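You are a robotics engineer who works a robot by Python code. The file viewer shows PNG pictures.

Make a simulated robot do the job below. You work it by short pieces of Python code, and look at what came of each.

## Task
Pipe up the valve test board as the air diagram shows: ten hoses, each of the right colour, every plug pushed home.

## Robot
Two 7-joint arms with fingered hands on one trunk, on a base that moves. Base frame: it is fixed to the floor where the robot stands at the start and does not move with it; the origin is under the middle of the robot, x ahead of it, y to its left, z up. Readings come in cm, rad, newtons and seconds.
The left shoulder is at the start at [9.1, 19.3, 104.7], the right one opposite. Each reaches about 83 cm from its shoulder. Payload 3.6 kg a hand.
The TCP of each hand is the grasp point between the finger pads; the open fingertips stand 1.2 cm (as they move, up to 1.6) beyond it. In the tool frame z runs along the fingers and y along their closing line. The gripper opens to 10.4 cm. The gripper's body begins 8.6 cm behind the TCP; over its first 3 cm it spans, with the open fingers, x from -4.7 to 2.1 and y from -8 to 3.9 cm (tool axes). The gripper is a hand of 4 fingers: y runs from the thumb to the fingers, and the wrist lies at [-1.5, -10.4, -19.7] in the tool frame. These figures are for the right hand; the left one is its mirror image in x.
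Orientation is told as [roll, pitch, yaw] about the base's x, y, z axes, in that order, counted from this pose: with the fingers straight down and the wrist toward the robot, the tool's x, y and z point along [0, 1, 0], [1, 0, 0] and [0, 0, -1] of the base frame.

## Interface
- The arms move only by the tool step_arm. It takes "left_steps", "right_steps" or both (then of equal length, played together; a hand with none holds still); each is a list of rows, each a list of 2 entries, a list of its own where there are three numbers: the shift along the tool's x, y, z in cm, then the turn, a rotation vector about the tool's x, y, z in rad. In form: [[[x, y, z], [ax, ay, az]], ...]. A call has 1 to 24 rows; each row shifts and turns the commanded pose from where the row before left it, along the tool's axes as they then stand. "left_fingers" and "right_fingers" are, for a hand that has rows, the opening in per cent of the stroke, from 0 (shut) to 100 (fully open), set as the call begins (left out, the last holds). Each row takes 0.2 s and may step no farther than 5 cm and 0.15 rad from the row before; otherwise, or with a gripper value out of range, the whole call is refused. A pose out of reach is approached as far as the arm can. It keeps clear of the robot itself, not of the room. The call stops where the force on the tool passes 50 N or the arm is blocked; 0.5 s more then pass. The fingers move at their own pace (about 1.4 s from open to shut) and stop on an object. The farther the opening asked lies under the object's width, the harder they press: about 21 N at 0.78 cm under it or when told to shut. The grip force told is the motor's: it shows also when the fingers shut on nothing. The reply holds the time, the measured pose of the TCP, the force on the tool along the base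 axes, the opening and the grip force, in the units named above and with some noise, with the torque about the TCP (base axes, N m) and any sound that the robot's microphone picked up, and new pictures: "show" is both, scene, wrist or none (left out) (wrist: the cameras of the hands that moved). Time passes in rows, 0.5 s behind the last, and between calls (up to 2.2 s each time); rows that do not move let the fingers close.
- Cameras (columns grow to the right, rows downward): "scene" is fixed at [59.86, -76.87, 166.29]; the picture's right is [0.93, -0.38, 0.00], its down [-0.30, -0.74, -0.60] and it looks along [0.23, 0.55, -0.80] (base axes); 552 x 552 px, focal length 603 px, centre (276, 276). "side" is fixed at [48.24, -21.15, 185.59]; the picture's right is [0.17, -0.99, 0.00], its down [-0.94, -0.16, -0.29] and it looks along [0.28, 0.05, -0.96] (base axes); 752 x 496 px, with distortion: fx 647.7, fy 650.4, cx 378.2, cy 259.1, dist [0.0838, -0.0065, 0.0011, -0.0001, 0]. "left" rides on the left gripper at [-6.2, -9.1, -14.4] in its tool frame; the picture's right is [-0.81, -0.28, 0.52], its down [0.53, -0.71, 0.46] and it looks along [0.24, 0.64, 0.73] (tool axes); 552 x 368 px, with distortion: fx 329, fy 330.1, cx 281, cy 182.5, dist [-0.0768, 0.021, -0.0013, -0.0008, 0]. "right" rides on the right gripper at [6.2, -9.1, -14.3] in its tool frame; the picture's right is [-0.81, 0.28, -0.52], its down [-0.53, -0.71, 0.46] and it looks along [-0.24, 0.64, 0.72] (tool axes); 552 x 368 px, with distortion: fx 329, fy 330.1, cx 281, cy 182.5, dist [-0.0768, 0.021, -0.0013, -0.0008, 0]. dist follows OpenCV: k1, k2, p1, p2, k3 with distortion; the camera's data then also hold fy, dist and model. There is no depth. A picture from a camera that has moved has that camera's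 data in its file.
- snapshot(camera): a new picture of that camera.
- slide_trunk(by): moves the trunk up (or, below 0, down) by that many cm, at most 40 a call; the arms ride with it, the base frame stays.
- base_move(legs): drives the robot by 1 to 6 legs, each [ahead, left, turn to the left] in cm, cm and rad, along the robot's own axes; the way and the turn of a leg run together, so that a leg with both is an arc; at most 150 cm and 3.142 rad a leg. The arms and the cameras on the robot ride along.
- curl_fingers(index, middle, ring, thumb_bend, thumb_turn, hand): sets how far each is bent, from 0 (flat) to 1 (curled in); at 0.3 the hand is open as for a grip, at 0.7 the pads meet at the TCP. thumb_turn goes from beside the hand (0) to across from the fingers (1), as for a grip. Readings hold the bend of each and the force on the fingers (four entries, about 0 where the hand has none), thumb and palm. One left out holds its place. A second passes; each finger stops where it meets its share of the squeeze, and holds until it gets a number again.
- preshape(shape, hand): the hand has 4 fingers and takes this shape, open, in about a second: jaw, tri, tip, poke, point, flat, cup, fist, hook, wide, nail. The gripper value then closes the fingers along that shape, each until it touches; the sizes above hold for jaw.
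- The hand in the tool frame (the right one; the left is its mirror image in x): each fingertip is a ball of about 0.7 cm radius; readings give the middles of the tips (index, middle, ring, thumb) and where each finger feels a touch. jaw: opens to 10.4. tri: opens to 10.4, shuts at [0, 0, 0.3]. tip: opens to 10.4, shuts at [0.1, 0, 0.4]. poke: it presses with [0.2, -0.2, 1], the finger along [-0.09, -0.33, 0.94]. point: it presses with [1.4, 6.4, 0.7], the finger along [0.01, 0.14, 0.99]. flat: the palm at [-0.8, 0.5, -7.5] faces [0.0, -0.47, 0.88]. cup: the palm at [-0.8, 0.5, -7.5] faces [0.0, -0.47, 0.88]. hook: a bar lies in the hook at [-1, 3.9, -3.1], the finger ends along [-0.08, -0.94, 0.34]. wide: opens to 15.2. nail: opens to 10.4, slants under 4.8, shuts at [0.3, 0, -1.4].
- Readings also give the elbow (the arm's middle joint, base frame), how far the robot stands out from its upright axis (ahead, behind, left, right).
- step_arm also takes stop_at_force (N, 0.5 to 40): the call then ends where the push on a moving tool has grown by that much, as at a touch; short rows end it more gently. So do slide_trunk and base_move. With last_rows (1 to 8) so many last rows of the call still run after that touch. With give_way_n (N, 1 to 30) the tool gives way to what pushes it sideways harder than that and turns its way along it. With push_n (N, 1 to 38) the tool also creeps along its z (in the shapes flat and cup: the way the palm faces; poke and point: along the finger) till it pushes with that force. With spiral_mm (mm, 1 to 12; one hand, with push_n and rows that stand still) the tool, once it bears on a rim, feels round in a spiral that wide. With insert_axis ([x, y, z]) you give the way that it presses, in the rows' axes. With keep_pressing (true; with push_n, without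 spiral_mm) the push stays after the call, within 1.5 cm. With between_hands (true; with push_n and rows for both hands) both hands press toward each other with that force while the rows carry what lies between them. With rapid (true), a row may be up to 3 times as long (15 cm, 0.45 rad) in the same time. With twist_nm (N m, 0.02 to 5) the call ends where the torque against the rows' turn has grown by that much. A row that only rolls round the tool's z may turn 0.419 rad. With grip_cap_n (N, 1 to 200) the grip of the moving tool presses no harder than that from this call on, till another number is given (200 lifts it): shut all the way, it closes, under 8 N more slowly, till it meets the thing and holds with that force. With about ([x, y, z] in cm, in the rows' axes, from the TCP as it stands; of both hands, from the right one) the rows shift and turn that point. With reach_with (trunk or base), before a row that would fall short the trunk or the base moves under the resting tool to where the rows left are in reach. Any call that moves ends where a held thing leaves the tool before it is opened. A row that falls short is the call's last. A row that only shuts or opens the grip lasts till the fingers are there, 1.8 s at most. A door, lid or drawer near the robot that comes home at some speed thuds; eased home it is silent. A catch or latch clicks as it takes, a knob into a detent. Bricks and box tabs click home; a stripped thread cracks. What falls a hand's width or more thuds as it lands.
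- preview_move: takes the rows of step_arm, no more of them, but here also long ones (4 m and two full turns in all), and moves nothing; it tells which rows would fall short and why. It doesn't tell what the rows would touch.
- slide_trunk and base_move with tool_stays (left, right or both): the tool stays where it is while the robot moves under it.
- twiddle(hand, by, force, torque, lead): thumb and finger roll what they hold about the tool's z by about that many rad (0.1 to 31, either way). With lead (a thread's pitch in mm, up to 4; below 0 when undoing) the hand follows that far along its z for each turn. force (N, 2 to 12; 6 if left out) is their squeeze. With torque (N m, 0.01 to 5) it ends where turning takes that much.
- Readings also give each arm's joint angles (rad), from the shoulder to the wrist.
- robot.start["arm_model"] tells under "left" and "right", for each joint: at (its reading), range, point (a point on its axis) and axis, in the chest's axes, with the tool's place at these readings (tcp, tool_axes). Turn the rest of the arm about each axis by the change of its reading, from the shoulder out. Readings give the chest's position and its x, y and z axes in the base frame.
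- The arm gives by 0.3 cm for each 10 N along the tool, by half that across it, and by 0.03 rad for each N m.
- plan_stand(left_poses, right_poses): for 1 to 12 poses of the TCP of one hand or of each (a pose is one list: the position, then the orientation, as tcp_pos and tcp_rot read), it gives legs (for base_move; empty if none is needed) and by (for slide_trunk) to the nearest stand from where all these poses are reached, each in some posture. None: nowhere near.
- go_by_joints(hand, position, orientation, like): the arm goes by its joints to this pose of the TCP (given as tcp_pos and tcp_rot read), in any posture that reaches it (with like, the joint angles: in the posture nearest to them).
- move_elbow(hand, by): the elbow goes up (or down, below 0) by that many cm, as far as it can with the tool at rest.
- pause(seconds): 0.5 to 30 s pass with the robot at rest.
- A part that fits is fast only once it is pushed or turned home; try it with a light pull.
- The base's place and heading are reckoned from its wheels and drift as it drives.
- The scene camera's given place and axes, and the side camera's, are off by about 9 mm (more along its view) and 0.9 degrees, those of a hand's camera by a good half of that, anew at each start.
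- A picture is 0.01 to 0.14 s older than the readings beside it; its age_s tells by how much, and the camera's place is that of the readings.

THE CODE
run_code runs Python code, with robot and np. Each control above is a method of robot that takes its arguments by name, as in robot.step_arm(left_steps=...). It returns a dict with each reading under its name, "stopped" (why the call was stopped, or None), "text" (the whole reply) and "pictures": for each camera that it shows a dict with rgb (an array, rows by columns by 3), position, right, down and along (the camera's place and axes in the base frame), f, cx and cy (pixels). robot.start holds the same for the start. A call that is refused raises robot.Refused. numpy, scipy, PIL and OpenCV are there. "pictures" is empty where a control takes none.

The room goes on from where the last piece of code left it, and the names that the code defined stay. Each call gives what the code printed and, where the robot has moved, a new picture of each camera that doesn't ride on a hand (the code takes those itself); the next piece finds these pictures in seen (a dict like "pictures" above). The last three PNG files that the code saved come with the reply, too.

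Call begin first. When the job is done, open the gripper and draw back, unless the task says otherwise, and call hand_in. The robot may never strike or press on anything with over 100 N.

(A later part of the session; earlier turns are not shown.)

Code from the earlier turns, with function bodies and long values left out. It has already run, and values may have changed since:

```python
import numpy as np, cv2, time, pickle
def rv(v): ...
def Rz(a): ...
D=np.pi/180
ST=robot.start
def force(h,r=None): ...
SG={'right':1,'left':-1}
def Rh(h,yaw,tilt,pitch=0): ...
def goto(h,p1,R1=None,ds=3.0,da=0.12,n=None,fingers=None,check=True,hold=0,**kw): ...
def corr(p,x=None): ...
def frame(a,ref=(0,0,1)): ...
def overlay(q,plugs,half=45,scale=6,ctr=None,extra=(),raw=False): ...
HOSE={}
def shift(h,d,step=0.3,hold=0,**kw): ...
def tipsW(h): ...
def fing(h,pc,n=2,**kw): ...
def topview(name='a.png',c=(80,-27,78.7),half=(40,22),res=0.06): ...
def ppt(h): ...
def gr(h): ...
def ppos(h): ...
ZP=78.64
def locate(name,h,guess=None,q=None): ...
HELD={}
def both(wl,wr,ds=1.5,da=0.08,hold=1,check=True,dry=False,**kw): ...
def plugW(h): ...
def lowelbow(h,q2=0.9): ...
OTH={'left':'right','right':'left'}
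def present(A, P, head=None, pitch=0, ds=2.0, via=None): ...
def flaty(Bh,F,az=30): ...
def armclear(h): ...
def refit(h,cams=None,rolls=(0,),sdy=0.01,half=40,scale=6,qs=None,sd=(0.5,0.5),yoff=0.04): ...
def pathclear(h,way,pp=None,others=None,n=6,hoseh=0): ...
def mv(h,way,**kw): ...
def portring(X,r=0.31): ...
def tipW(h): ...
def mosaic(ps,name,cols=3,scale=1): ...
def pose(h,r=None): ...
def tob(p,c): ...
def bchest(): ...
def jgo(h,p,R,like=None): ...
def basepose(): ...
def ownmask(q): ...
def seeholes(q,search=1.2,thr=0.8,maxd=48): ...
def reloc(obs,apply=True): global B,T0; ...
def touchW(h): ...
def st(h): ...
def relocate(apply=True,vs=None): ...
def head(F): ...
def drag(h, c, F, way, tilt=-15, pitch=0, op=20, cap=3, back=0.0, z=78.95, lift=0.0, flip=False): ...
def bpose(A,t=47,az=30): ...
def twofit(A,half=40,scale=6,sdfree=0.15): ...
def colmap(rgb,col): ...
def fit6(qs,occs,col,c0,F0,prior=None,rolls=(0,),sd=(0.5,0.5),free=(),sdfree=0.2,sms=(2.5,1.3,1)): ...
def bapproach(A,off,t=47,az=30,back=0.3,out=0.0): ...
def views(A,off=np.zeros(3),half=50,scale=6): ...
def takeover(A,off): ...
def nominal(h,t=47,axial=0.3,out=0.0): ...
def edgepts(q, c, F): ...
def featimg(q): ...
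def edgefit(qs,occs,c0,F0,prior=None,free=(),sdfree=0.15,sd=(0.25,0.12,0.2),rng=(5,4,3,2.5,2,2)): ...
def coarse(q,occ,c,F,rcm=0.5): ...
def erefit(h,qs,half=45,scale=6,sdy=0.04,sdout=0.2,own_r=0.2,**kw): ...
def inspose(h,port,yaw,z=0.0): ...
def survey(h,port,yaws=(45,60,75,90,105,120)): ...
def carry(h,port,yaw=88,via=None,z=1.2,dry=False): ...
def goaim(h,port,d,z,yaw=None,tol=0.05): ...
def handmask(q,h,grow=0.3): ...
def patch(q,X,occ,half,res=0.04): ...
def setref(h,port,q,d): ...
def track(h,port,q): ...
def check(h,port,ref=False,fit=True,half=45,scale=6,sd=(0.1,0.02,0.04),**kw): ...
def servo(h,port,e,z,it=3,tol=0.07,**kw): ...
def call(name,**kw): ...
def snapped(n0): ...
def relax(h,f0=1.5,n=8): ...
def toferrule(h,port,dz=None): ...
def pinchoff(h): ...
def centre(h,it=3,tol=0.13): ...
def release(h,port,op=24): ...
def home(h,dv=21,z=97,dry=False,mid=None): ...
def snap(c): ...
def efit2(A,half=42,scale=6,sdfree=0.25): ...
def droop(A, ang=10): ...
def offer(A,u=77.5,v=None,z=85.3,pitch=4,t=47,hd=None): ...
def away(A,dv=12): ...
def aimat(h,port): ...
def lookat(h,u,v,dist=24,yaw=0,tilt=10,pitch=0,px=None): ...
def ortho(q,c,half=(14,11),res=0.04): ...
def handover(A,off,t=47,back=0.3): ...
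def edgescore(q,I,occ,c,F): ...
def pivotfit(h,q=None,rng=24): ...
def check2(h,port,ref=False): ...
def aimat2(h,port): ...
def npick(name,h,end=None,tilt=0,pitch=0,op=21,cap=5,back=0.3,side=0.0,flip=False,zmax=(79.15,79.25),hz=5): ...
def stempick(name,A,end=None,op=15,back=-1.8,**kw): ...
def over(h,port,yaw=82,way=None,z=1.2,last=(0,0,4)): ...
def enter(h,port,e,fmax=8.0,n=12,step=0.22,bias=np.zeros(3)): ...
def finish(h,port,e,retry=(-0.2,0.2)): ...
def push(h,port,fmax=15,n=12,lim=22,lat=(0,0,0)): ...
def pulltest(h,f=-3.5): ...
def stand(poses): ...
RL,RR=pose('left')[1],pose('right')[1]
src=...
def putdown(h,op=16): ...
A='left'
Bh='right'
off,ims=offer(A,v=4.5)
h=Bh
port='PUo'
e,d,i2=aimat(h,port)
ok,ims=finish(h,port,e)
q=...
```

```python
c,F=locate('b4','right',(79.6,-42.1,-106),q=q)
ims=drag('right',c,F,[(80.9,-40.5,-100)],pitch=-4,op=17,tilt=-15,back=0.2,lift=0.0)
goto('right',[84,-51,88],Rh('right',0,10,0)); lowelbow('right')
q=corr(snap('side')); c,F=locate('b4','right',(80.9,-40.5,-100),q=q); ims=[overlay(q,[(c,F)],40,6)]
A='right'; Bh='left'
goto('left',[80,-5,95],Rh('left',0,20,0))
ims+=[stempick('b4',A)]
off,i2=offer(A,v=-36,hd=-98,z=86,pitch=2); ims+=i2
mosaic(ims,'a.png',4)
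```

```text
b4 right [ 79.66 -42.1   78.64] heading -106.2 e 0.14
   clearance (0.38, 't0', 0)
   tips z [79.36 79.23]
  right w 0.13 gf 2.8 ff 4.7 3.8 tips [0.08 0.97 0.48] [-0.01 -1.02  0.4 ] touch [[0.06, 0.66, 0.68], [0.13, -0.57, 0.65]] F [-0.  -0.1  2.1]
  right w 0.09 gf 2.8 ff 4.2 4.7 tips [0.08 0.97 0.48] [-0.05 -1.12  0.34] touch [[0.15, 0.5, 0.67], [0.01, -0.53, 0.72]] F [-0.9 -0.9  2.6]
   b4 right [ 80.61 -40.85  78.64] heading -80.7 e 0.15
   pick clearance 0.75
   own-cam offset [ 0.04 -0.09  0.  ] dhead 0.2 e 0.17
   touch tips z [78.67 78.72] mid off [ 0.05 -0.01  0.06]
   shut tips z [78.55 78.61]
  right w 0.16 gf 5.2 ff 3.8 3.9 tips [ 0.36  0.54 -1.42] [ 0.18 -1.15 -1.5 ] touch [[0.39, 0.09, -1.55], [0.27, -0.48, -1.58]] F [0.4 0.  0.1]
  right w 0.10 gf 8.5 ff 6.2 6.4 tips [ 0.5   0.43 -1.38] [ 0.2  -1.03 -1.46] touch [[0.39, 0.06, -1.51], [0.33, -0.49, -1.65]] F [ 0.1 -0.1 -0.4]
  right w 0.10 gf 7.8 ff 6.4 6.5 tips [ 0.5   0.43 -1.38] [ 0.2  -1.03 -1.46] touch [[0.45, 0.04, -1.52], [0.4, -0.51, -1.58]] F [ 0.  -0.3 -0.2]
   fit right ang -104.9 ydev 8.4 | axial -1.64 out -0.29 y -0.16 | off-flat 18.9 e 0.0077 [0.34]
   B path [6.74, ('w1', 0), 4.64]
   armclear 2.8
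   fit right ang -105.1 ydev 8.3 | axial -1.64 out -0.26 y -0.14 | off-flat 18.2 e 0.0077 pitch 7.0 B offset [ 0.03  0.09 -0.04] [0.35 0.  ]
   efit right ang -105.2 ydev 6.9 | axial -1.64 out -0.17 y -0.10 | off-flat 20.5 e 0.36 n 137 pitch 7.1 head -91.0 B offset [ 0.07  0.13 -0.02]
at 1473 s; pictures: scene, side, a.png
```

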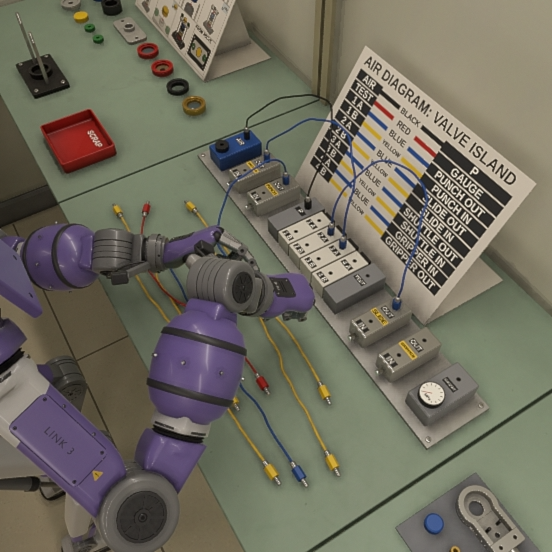

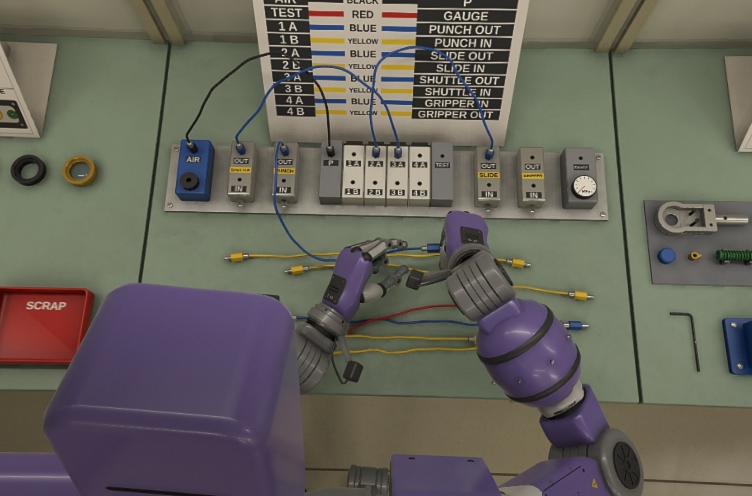

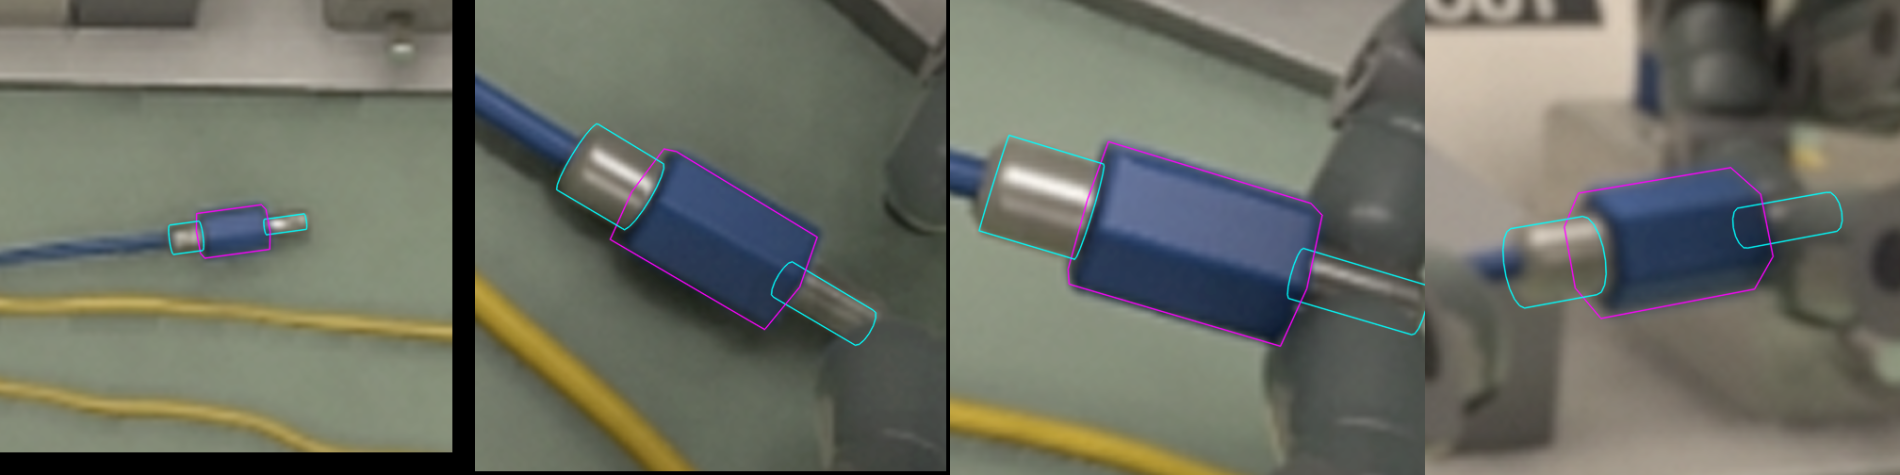

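```python
src='''
def raiseboth(dz):
    both([(ppos('left')+[0,0,dz],pose('left')[1])],[(ppos('right')+[0,0,dz],pose('right')[1])],ds=0.8,hold=2)
'''
open('lib50.py','w').write(src); exec(src)
raiseboth(2.5); off,i2=efit2(A)
ims=handover(A,off,t=46); mosaic(ims,'b.png',3)
away(A)
h=Bh; port='1A'; survey(h,port,(60,70,80,90,100))
```

```text
efit right ang -105.7 ydev 6.5 | axial -1.63 out -0.19 y -0.11 | off-flat 20.2 e 0.46 n 131 pitch 7.6 head -91.5 B offset [0.07 0.05 0.12]
   az 39 clear (0.82, 't0', 't0') (6.94, 'w1', 0)
   efit right ang -104.9 ydev 5.3 | axial -1.64 out -0.11 y -0.08 | off-flat 20.9 e 0.51 n 118 pitch 6.8 head -92.7 B offset [0.05 0.03 0.11]
   B off [ 0.12  0.09 -0.17] ang 1.5
   efit right ang -103.9 ydev 5.9 | axial -1.66 out -0.09 y -0.09 | off-flat 20.4 e 0.43 n 120 pitch 5.8 head -92.1 B offset [0.08 0.1  0.12]
   B off [0.02 0.07 0.04] ang 1.9
   armclear 1.9
  left w 0.85 gf 2.5 ff 3.3 3.0 tips [-0.04  1.21  0.41] [-0.03 -1.14  0.27] touch [[-0.08, 0.64, 0.43], [0.04, -0.65, 0.33]] F [-0.   0.1 -0.1]
  right w 0.06 gf 8.4 ff 6.7 6.9 tips [ 0.5   0.43 -1.38] [ 0.28 -0.97 -1.5 ] touch [[0.42, 0.05, -1.48], [0.31, -0.52, -1.46]] F [ 0.2 -0.1 -0. ]
  left w 0.64 gf 8.9 ff 8.2 8.2 tips [-0.13  1.1   0.41] [-0.15 -1.19  0.35] touch [[-0.09, 0.56, 0.32], [-0.12, -0.7, 0.33]] F [-0.  0.  0.]
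  left w 0.64 gf 9.2 ff 8.0 8.2 tips [-0.13  1.1   0.41] [-0.15 -1.19  0.35] touch [[-0.09, 0.6, 0.38], [-0.17, -0.66, 0.22]] F [ 0.2 -0.1  0. ]
   efit left ang 46.4 ydev -2.3 | axial 0.16 out -0.05 y 0.04 | off-flat 3.1 e 0.43 n 115 [array([-0.01, -0.2 ,  0.02])]
60 (-0.15, 'i1', 14) (-0.15, 'i1', 14) (-0.54, 'm2', 17) [ 1.7   0.19 -1.47  1.42  0.25 -1.01  0.21] [ 1.71  0.2  -1.49  1.42  0.26 -1.01  0.23]
70 (0.18, 'i1', 14) (0.18, 'i1', 14) (-0.02, 'm2', 17) [ 1.79  0.28 -1.58  1.46  0.37 -0.81  0.16] [ 1.71  0.27 -1.48  1.46  0.35 -0.84  0.06]
80 (0.53, 'i1', 14) (0.53, 'i1', 14) (0.53, 'i1', 16) [ 1.92  0.32 -1.77  1.46  0.48 -0.56  0.14] [ 1.72  0.33 -1.47  1.46  0.52 -0.66 -0.17]
90 (0.7, 't1', 16) (0.7, 't1', 16) (0.7, 't1', 19) [ 2.09  0.31 -2.03  1.42  0.52 -0.26  0.23] [ 1.77  0.38 -1.52  1.42  0.83 -0.49 -0.49]
100 (0.28, 't1', 16) (0.28, 't1', 16) (0.28, 't1', 19) [ 2.17  0.28 -2.18  1.34  0.28  0.02  0.49] [ 1.85  0.39 -1.64  1.34  1.42 -0.34 -1.06]
at 1489 s; pictures: scene, side, b.png
```

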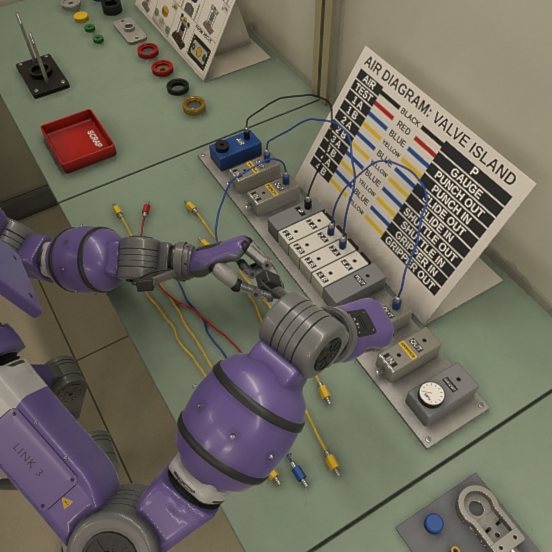

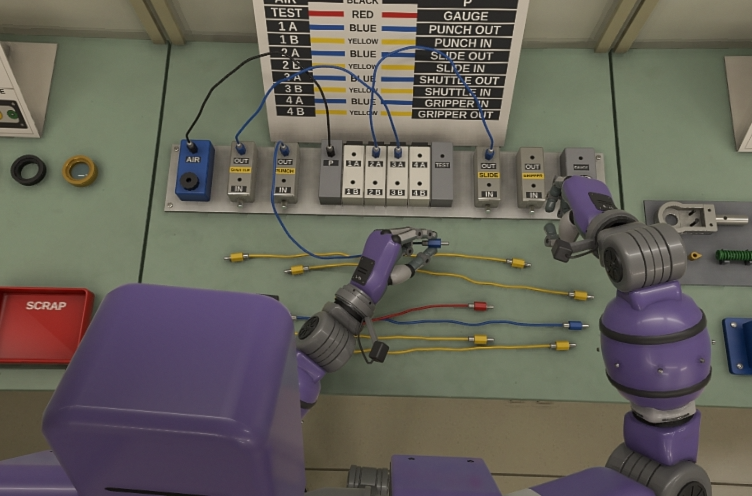

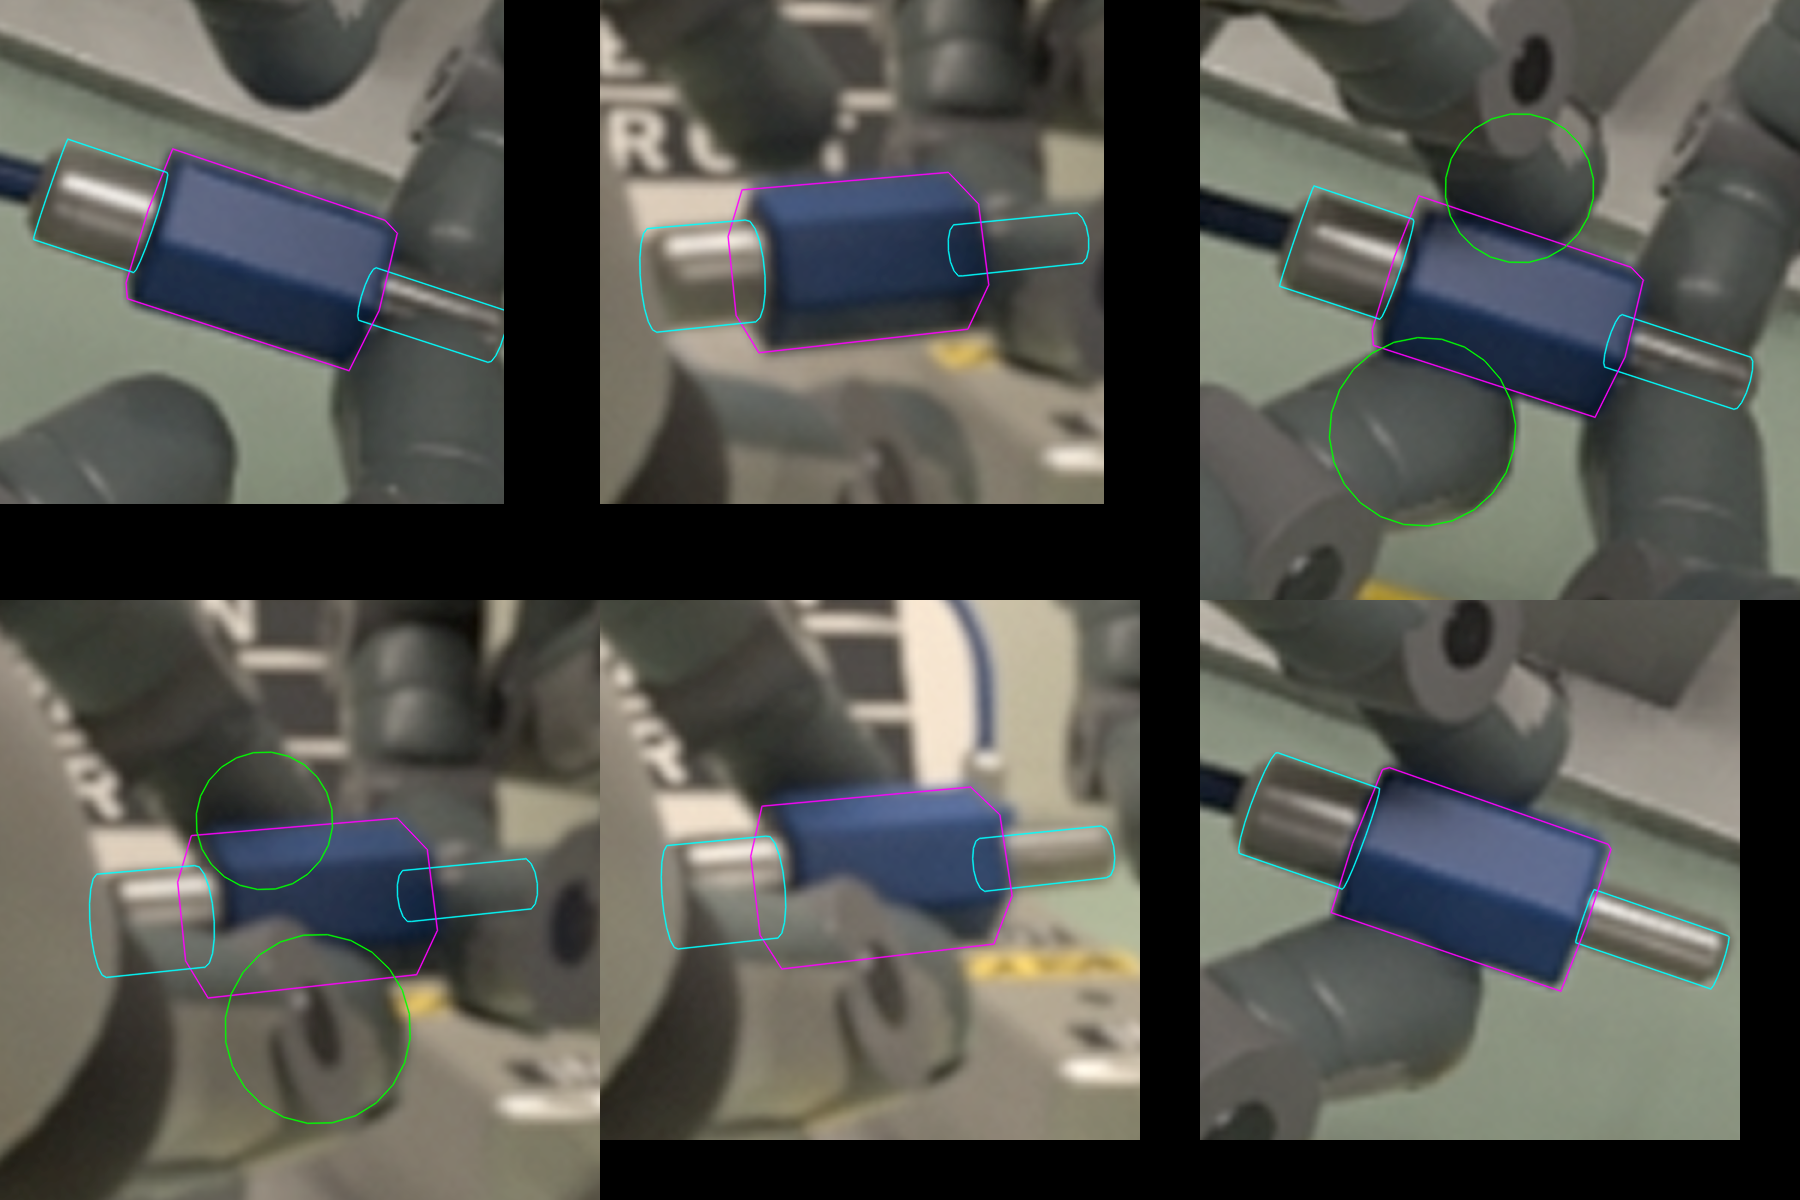

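```python
ims=over(h,port,86,[((82,-35,95),0.3),((88,-33,102),0.75),((90.5,-24,101),1),((91,-22.5,92),1)],last=(-1.5,0,1.2))
e,d,i2=aimat(h,port); ims+=i2
mosaic(ims,'a.png',3)
```

```text
path [0.8, ('r2', 17), 15.62]
  left w 0.82 gf 9.5 ff 8.5 8.5 tips [-0.07  1.04  0.47] [ 0.   -1.25  0.26] touch [[-0.02, 0.66, 0.44], [-0.05, -0.67, 0.35]] F [ 0.3 -0.1  0.2]
left pos [ 94.8  -22.55  86.53] tilt,pitch,yaw [ 46.2  -2.3 -85.8] F [ 0.3 -0.1  0.2] w 0.82 gf 9.5 q [ 1.86  0.36 -1.63  1.46  0.69 -0.52 -0.2 ]
   pivot [(0.45, np.float64(-2.0), 0, 0), (0.446, np.float64(-4.0), 0, 0), (0.444, np.float64(0.0), 0, 0)]
   efit left ang 43.7 ydev -2.0 | axial 0.16 out -0.11 y 0.10 | off-flat 3.3 e 0.51 n 51 []
   efit left ang 42.5 ydev -1.3 | axial 0.17 out -0.09 y 0.11 | off-flat 3.5 e 0.49 n 51 []
   cam shift [-0.06  0.   -0.05] ['1A', '1B', '2B', '3B', '4A', '4B'] tip-port [ 0.06 -0.08  1.12] axis [ 0.067 -0.012 -0.998]
   efit left ang 42.1 ydev -1.3 | axial 0.17 out -0.09 y 0.11 | off-flat 3.6 e 0.46 n 50 []
   cam shift [-0.08 -0.05 -0.07] 0.96 tip-port [ 0.12 -0.07  1.08] axis [ 0.01  0.   -1.  ]
   efit left ang 41.9 ydev -1.0 | axial 0.16 out -0.10 y 0.11 | off-flat 3.3 e 0.50 n 52 []
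   cam shift [-0.06 -0.06 -0.04] 0.96 tip-port [ 0.05 -0.06  0.3 ] axis [ 0.013 -0.007 -1.   ]
at 1500 s; pictures: scene, side, a.png
```

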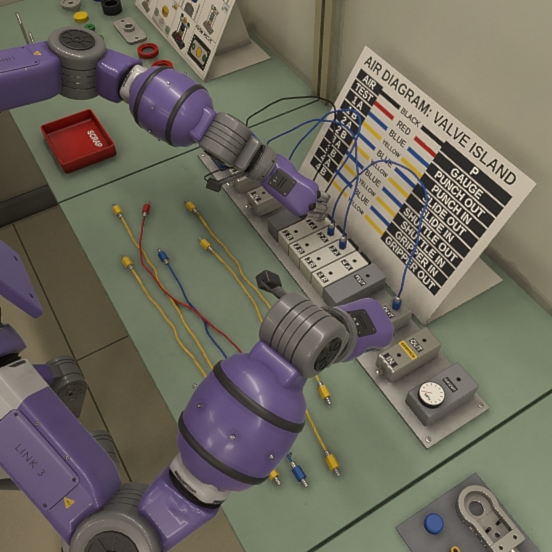

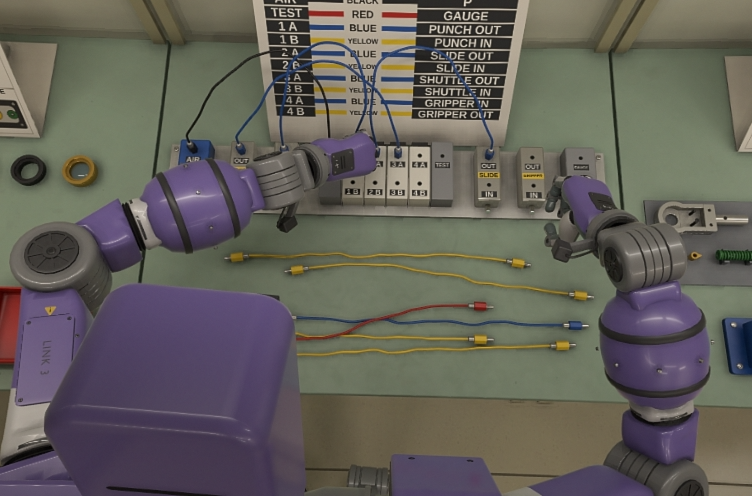

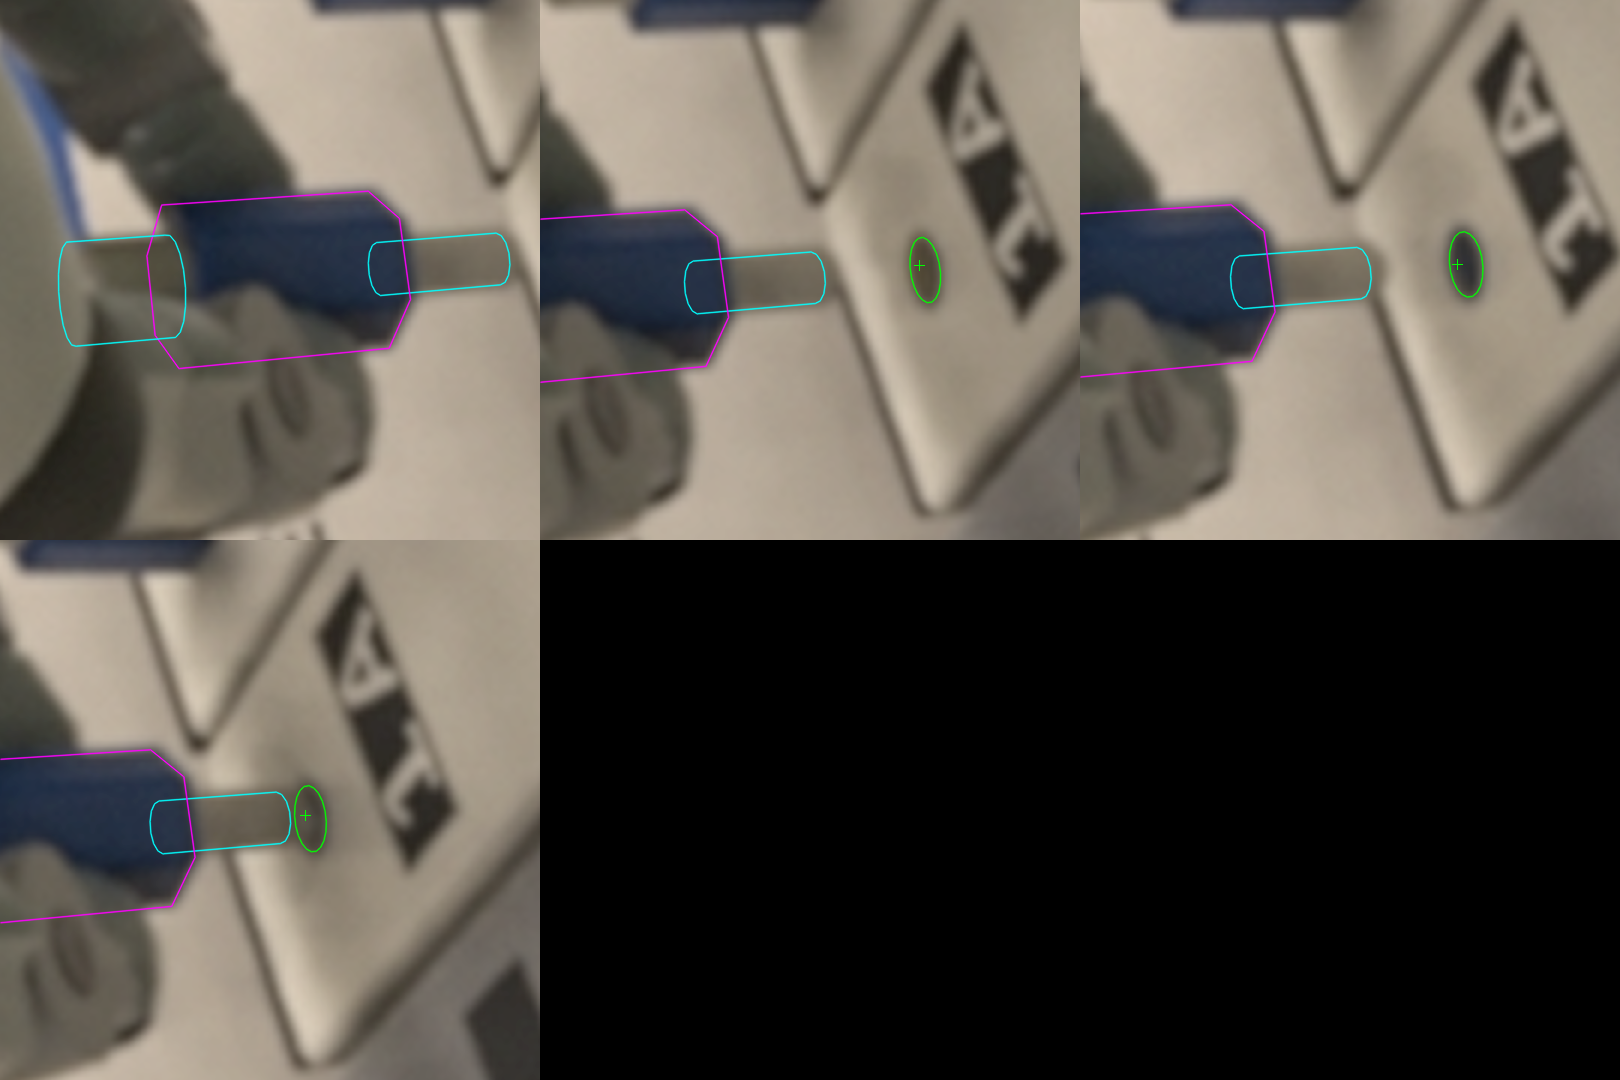

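```python
ok,ims=finish(h,port,e,retry=(0.2,-0.2)); print(ok)
if ok:
    ims.append(release(h,port,op=17)); home('left',dv=21,z=96,mid=(82,-12,98))
mosaic(ims,'a.png',3)
```

```text
tip [ 0.05 -0.09  0.19] F [-0.1 -0.3 -0.3] w 0.82 0.96
   tip [ 0.05 -0.08 -0.08] F [ 0.6 -0.3  0.3] w 0.82 0.97
   tip [ 0.03 -0.07 -0.19] F [ 0.4 -0.3  1.5] w 0.82 0.96
   tip [ 0.11 -0.1  -0.38] F [ 0.1 -0.7  3. ] w 0.82 0.97
   tip [ 0.08 -0.13 -0.63] F [ 0.8 -1.   3.1] w 0.82 0.96
   tip [ 0.04 -0.13 -0.69] F [ 0.6 -0.7  5.4] w 0.82 0.95
   tip [ 0.12 -0.23 -0.81] F [0.4 0.3 7.5] w 0.82 0.96
   tip [ 0.14 -0.21 -0.92] F [-0.5 -0.2  9.3] w 0.82 0.96
   pp [ 94.9  -22.65  85.55] F [ 0.2 -0.   0.8] w 0.9 ff 2.8 2.2 touch [ 94.89 -23.28  85.23] [ 94.77 -21.91  85.26]
   pinch off [-0.06 -0.    0.  ] span 1.37
   pp [ 94.86 -22.68  85.36] F [-0.3 -0.4  5.9] w 0.85 ff 5.9 5.0 touch [ 94.94 -23.22  84.97] [ 94.78 -22.01  85.02]
   pp [ 94.97 -22.74  85.46] F [-0.7  0.4  9.9] w 0.71 ff 9.1 9.2 touch [ 94.93 -23.36  85.16] [ 94.91 -22.02  85.2 ]
   pp [ 94.87 -22.57  85.14] F [-1.2  0.9 11.9] w 0.77 ff 9.8 10.6 touch [ 94.87 -23.28  84.84] [ 94.84 -21.87  84.83]
  [ heard: snap ]
   pp [ 94.85 -22.74  84.83] F [-1.3 -0.   9.6] w 0.65 ff 9.0 9.6 touch [ 94.93 -23.37  84.49] [ 94.87 -22.11  84.67]
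   pp [ 94.83 -22.61  84.71] F [-1.1  0.7 11.2] w 0.62 ff 10.2 11.4 touch [ 94.75 -23.37  84.43] [ 94.83 -21.94  84.49]
   pp [ 94.82 -22.53  84.64] F [-2.5  1.6 13.7] w 0.68 ff 9.2 13.9 touch [ 94.87 -23.16  84.45] [ 94.94 -21.84  84.6 ]
True
   pull [-1.1 -0.2 -0.3] rise 0.93
left pos [ 87.93 -23.03  93.03] tilt,pitch,yaw [ 42.9  -1.5 -85.8] F [-0.5  1.   0.4] w 1.84 gf 0.1 q [ 1.96  0.45 -1.58  1.79  0.74 -0.78 -0.08]
left pos [80.01  5.6  96.29] tilt,pitch,yaw [-15.4   0.    0.4] F [-0.1  1.2  0.2] w 1.84 gf 0.0 q [ 1.19  0.98 -0.39  2.14  1.03 -1.47  0.85]
at 1551 s; pictures: scene, side, a.png
```

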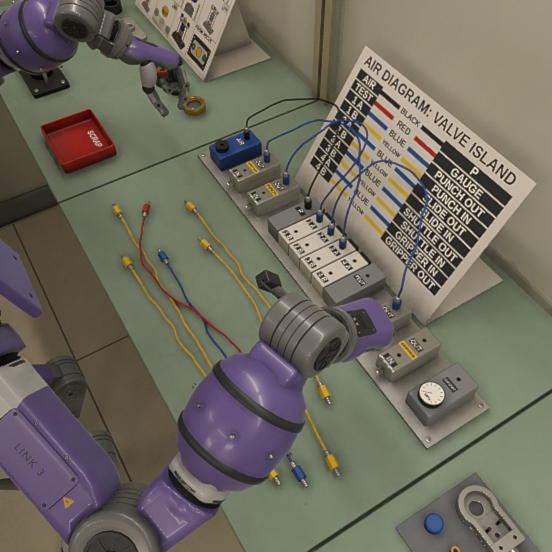

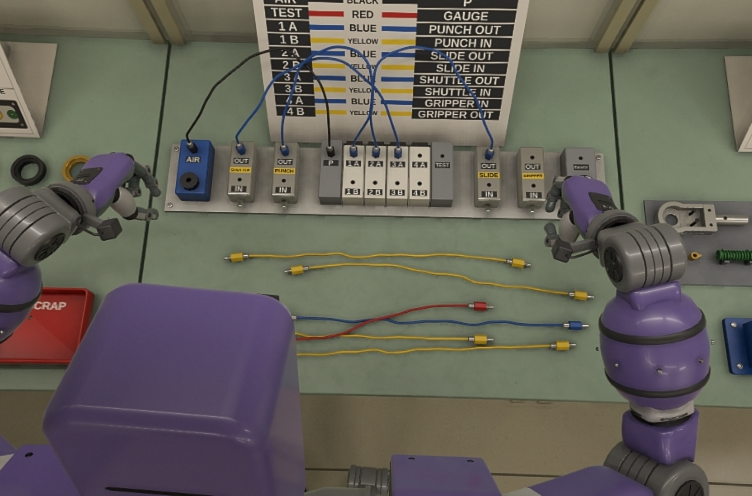

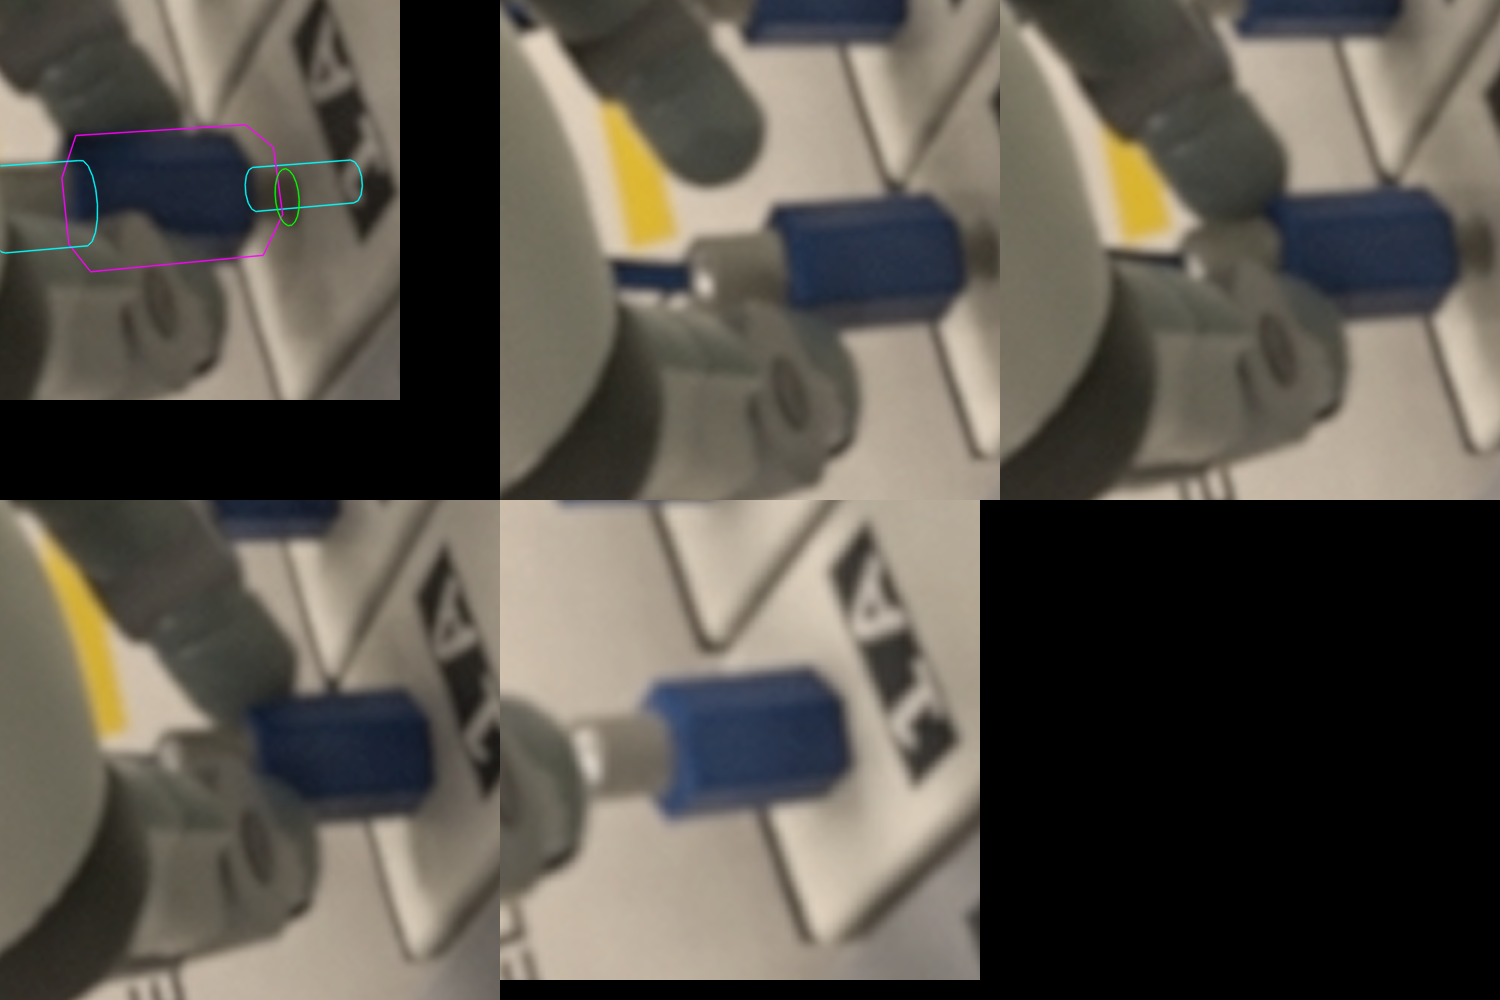

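```python
src='''
def pulltest(h,f=-3.5):
    relax(h); fing(h,0,2,grip_cap_n=9); z0=ppos(h)[2]; fm=0
    for i in range(8):
        shift(h,[0,0,0.2],0.07,hold=2); fm=min(fm,force(h)[2])
        if force(h)[2]<f or ppos(h)[2]>85.75: break
    print('   pull %.1f N'%fm,'z %.2f'%ppos(h)[2]); shift(h,[0,0,-0.25],0.12,hold=1)
'''
open('lib51.py','w').write(src); exec(src)
goto('left',[80,12,94],Rh('left',0,10,0)); lowelbow('left')
q=corr(snap('side')); c,F=locate('y1','left',(77,-2.8,95),q=q); ims=[overlay(q,[(c,F)],40,6)]
A='left'; Bh='right'
goto('right',[80,-36,95],Rh('right',0,20,0))
ims+=[stempick('y1',A)]
off,i2=offer(A,v=-2,z=86,pitch=2); ims+=i2
mosaic(ims,'a.png',4)
```

```text
y1 left [77.22 -3.09 78.64] heading 94.8 e 0.19
  goto right off by 0.31 cm 0.002 rad
   pick clearance 4.44
   own-cam offset [0.07 0.04 0.  ] dhead 1.8 e 0.20
   touch tips z [78.76 78.82] mid off [ 0.02 -0.06  0.15]
   shut tips z [78.63 78.75]
  left w 0.17 gf 5.2 ff 3.2 3.3 tips [-0.47  0.63 -1.4 ] [-0.21 -1.04 -1.52] touch [[-0.45, 0.13, -1.38], [-0.31, -0.51, -1.43]] F [-0.2  0.4 -0.2]
  left w 0.05 gf 8.1 ff 6.4 6.3 tips [-0.41  0.64 -1.29] [-0.3  -1.01 -1.62] touch [[-0.35, 0.1, -1.29], [-0.27, -0.42, -1.39]] F [-0.2  0.2 -0.1]
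  left w 0.01 gf 8.3 ff 6.6 6.2 tips [-0.43  0.48 -1.33] [-0.3  -1.01 -1.62] touch [[-0.4, 0.09, -1.28], [-0.35, -0.49, -1.37]] F [-0.4 -0.3 -0. ]
   fit left ang -101.0 ydev 11.6 | axial -1.61 out 0.11 y -0.33 | off-flat -22.8 e 0.0044 [0.35]
   B path [8.82, ('t0', 0), 4.46]
Traceback (most recent call last):
  File "code148", line 15, in <module>
    off,i2=offer(A,v=-2,z=86,pitch=2); ims+=i2
           ~~~~~^^^^^^^^^^^^^^^^^^^^^
RuntimeError: right hand would fall short: row 7, 8 (row 7: joint 4 at its end (1 is at the shoulder); short by 2.2 cm and 0.07 rad; another posture of the arm reaches the last pose; with reach_with the robot looks for a place from which the rows are in reach)
right fingertips at the last pose, as now bent (base frame): [[75.5, 4.2, 89.4], [72.0, 0.1, 90.8], [71.9, -1.6, 90.1], [73.1, 4.3, 87.6]]
at 1575 s; pictures: scene, side
```

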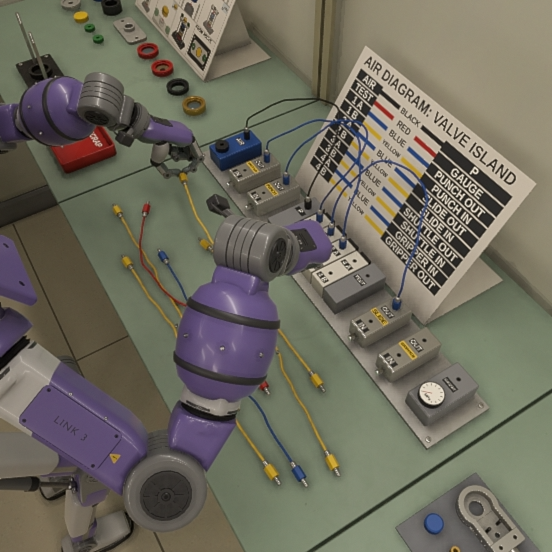

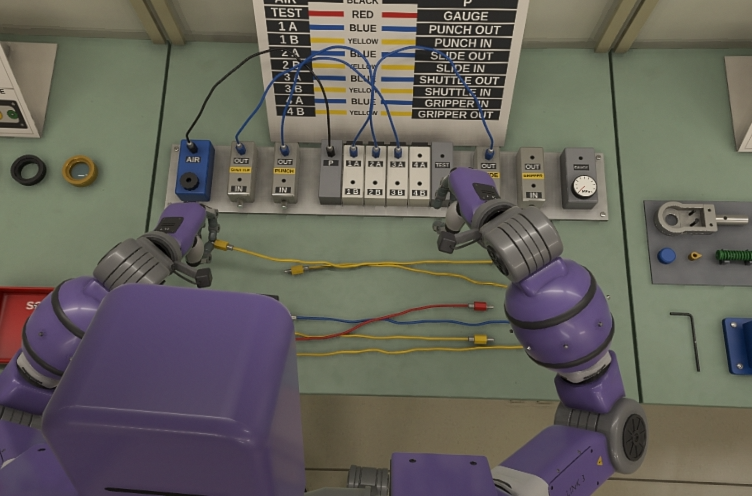

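```python
src='''
def square(A,P,hd,pitch=3,az=28):
    Bh=OTH[A]; c,F=plugW(A); a=F[:,2]; a1=np.array([np.cos(hd*D)*np.cos(pitch*D),np.sin(hd*D)*np.cos(pitch*D),np.sin(pitch*D)])
    Rw=Rz((hd-head(F))*D); ax=np.cross(Rw@a,a1); Rw=rv(ax)@Rw; y,azz=flaty(Bh,Rw@F,30)
    best=min((1,-1),key=lambda s:abs(flaty(Bh,rv(a1*s*np.clip(azz-az,-12,12)*D)@Rw@F,30)[1]-az)); Rw=rv(a1*best*np.clip(azz-az,-12,12)*D)@Rw
    mv(A,[(np.array(P)+Rw@(ppos(A)-c),Rw@pose(A)[1])],ds=1.0,da=0.08,hold=2)
def viewB(A,t=47):
    Bh=OTH[A]; R,c,a,n,y,azz=bpose(A,t)
    for du in(0,3,6,9):
        W=[(c-9*a-7*n+[du,0,2+du/3],R),(c-4.5*a-3.5*n,R)]
        try: pc=pathclear(Bh,W,ppt(Bh),hoseh=14); print('   B path',pc); mv(Bh,W,ds=2.5,da=0.12,hold=2); break
        except RuntimeError as ex:
            if du==9: raise
    print('   az %.0f armclear'%azz,armclear(Bh))
    if armclear(Bh)<4: raiseboth(4.3-armclear(Bh))
    twofit(A); return efit2(A)
def offer(A,u=77.5,v=None,z=86,pitch=3,t=47,hd=None,lift=True):
    Bh=OTH[A]; c,F=plugW(A); v=c[1] if v is None else v; hd=-90*SG[A] if hd is None else hd
    if lift: shift(A,[-0.8,0,3],0.6); droop(A)
    present(A,(u,v,z),head=hd,pitch=pitch,ds=1.2); gr(A)
    if ST[Bh+'_shape']!='tip': call('preshape',shape='tip',hand=Bh)
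    fing(Bh,24,1,grip_cap_n=5); refit(A,sd=(0.3,0.1)); c,F=plugW(A)
    if abs(head(F)-hd)>5 or abs(flaty(Bh,F)[1]-28)>5: square(A,(u,v,z),hd,pitch); refit(A,sd=(0.3,0.1))
    return viewB(A,t)
'''
open('lib52.py','w').write(src); exec(src)
off,ims=offer(A,v=-2,hd=88,lift=False)
ims+=handover(A,off,t=46); mosaic(ims,'b.png',4)
```

```text
left w 0.01 gf 8.0 ff 6.3 6.1 tips [-0.47  0.56 -1.45] [-0.59 -0.94 -1.49] touch [[-0.49, 0.06, -1.2], [-0.45, -0.48, -1.19]] F [0.2 0.3 0.1]
   fit left ang -98.9 ydev 1.6 | axial -1.73 out 0.23 y -0.07 | off-flat -21.1 e 0.0045 [0.25]
   fit left ang -99.3 ydev 1.2 | axial -1.82 out 0.23 y 0.01 | off-flat -20.9 e 0.0036 [0.3]
   B path [9.1, ('t0', 0), 4.91]
   az 28 armclear 4.9
   fit left ang -104.4 ydev 2.1 | axial -1.81 out 0.24 y -0.03 | off-flat -21.0 e 0.0048 pitch 8.4 B offset [ 0.04 -0.11 -0.04] [0.27 0.38]
   efit left ang -103.7 ydev 0.7 | axial -1.74 out 0.36 y 0.03 | off-flat -22.1 e 0.34 n 120 pitch 8.0 head 88.3 B offset [ 0.09 -0.23 -0.06]
   az 27 clear (0.73, 'i0', 'i0') (5.96, 't0', 0)
   efit left ang -105.7 ydev 3.9 | axial -1.73 out 0.33 y -0.04 | off-flat -20.9 e 0.36 n 121 pitch 9.4 head 84.7 B offset [ 0.11 -0.21  0.02]
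   B off [-0.2   0.23  0.11] ang 4.0
   efit left ang -106.1 ydev 3.9 | axial -1.73 out 0.36 y -0.01 | off-flat -20.2 e 0.44 n 118 pitch 9.8 head 84.6 B offset [ 0.06 -0.1   0.03]
   B off [ 0.04  0.02 -0.05] ang 4.4
   armclear 2.1
  right w 0.93 gf 3.2 ff 2.8 3.1 tips [0.09 1.12 0.4 ] [ 0.02 -1.34  0.31] touch [[0.06, 0.58, 0.45], [-0.01, -0.67, 0.27]] F [-0.4 -0.1 -0.1]
  left w 0.01 gf 7.8 ff 6.1 5.5 tips [-0.39  0.5  -1.4 ] [-0.3  -1.01 -1.47] touch [[-0.42, 0.17, -1.18], [-0.31, -0.34, -1.33]] F [0.4 0.3 0.1]
  right w 0.69 gf 8.5 ff 8.2 8.3 tips [0.12 1.09 0.38] [-0.01 -1.19  0.31] touch [[0.12, 0.69, 0.34], [0.02, -0.58, 0.31]] F [ 0.1 -0.  -0. ]
  right w 0.69 gf 8.7 ff 8.3 8.2 tips [0.12 1.09 0.38] [-0.01 -1.19  0.31] touch [[0.15, 0.64, 0.45], [0.01, -0.62, 0.31]] F [ 0.  -0.6  0.3]
   efit right ang 48.4 ydev -1.7 | axial 0.19 out -0.10 y 0.09 | off-flat 1.6 e 0.43 n 109 [array([0.08, 0.29, 0.05])]
at 1594 s; pictures: scene, side, b.png
```

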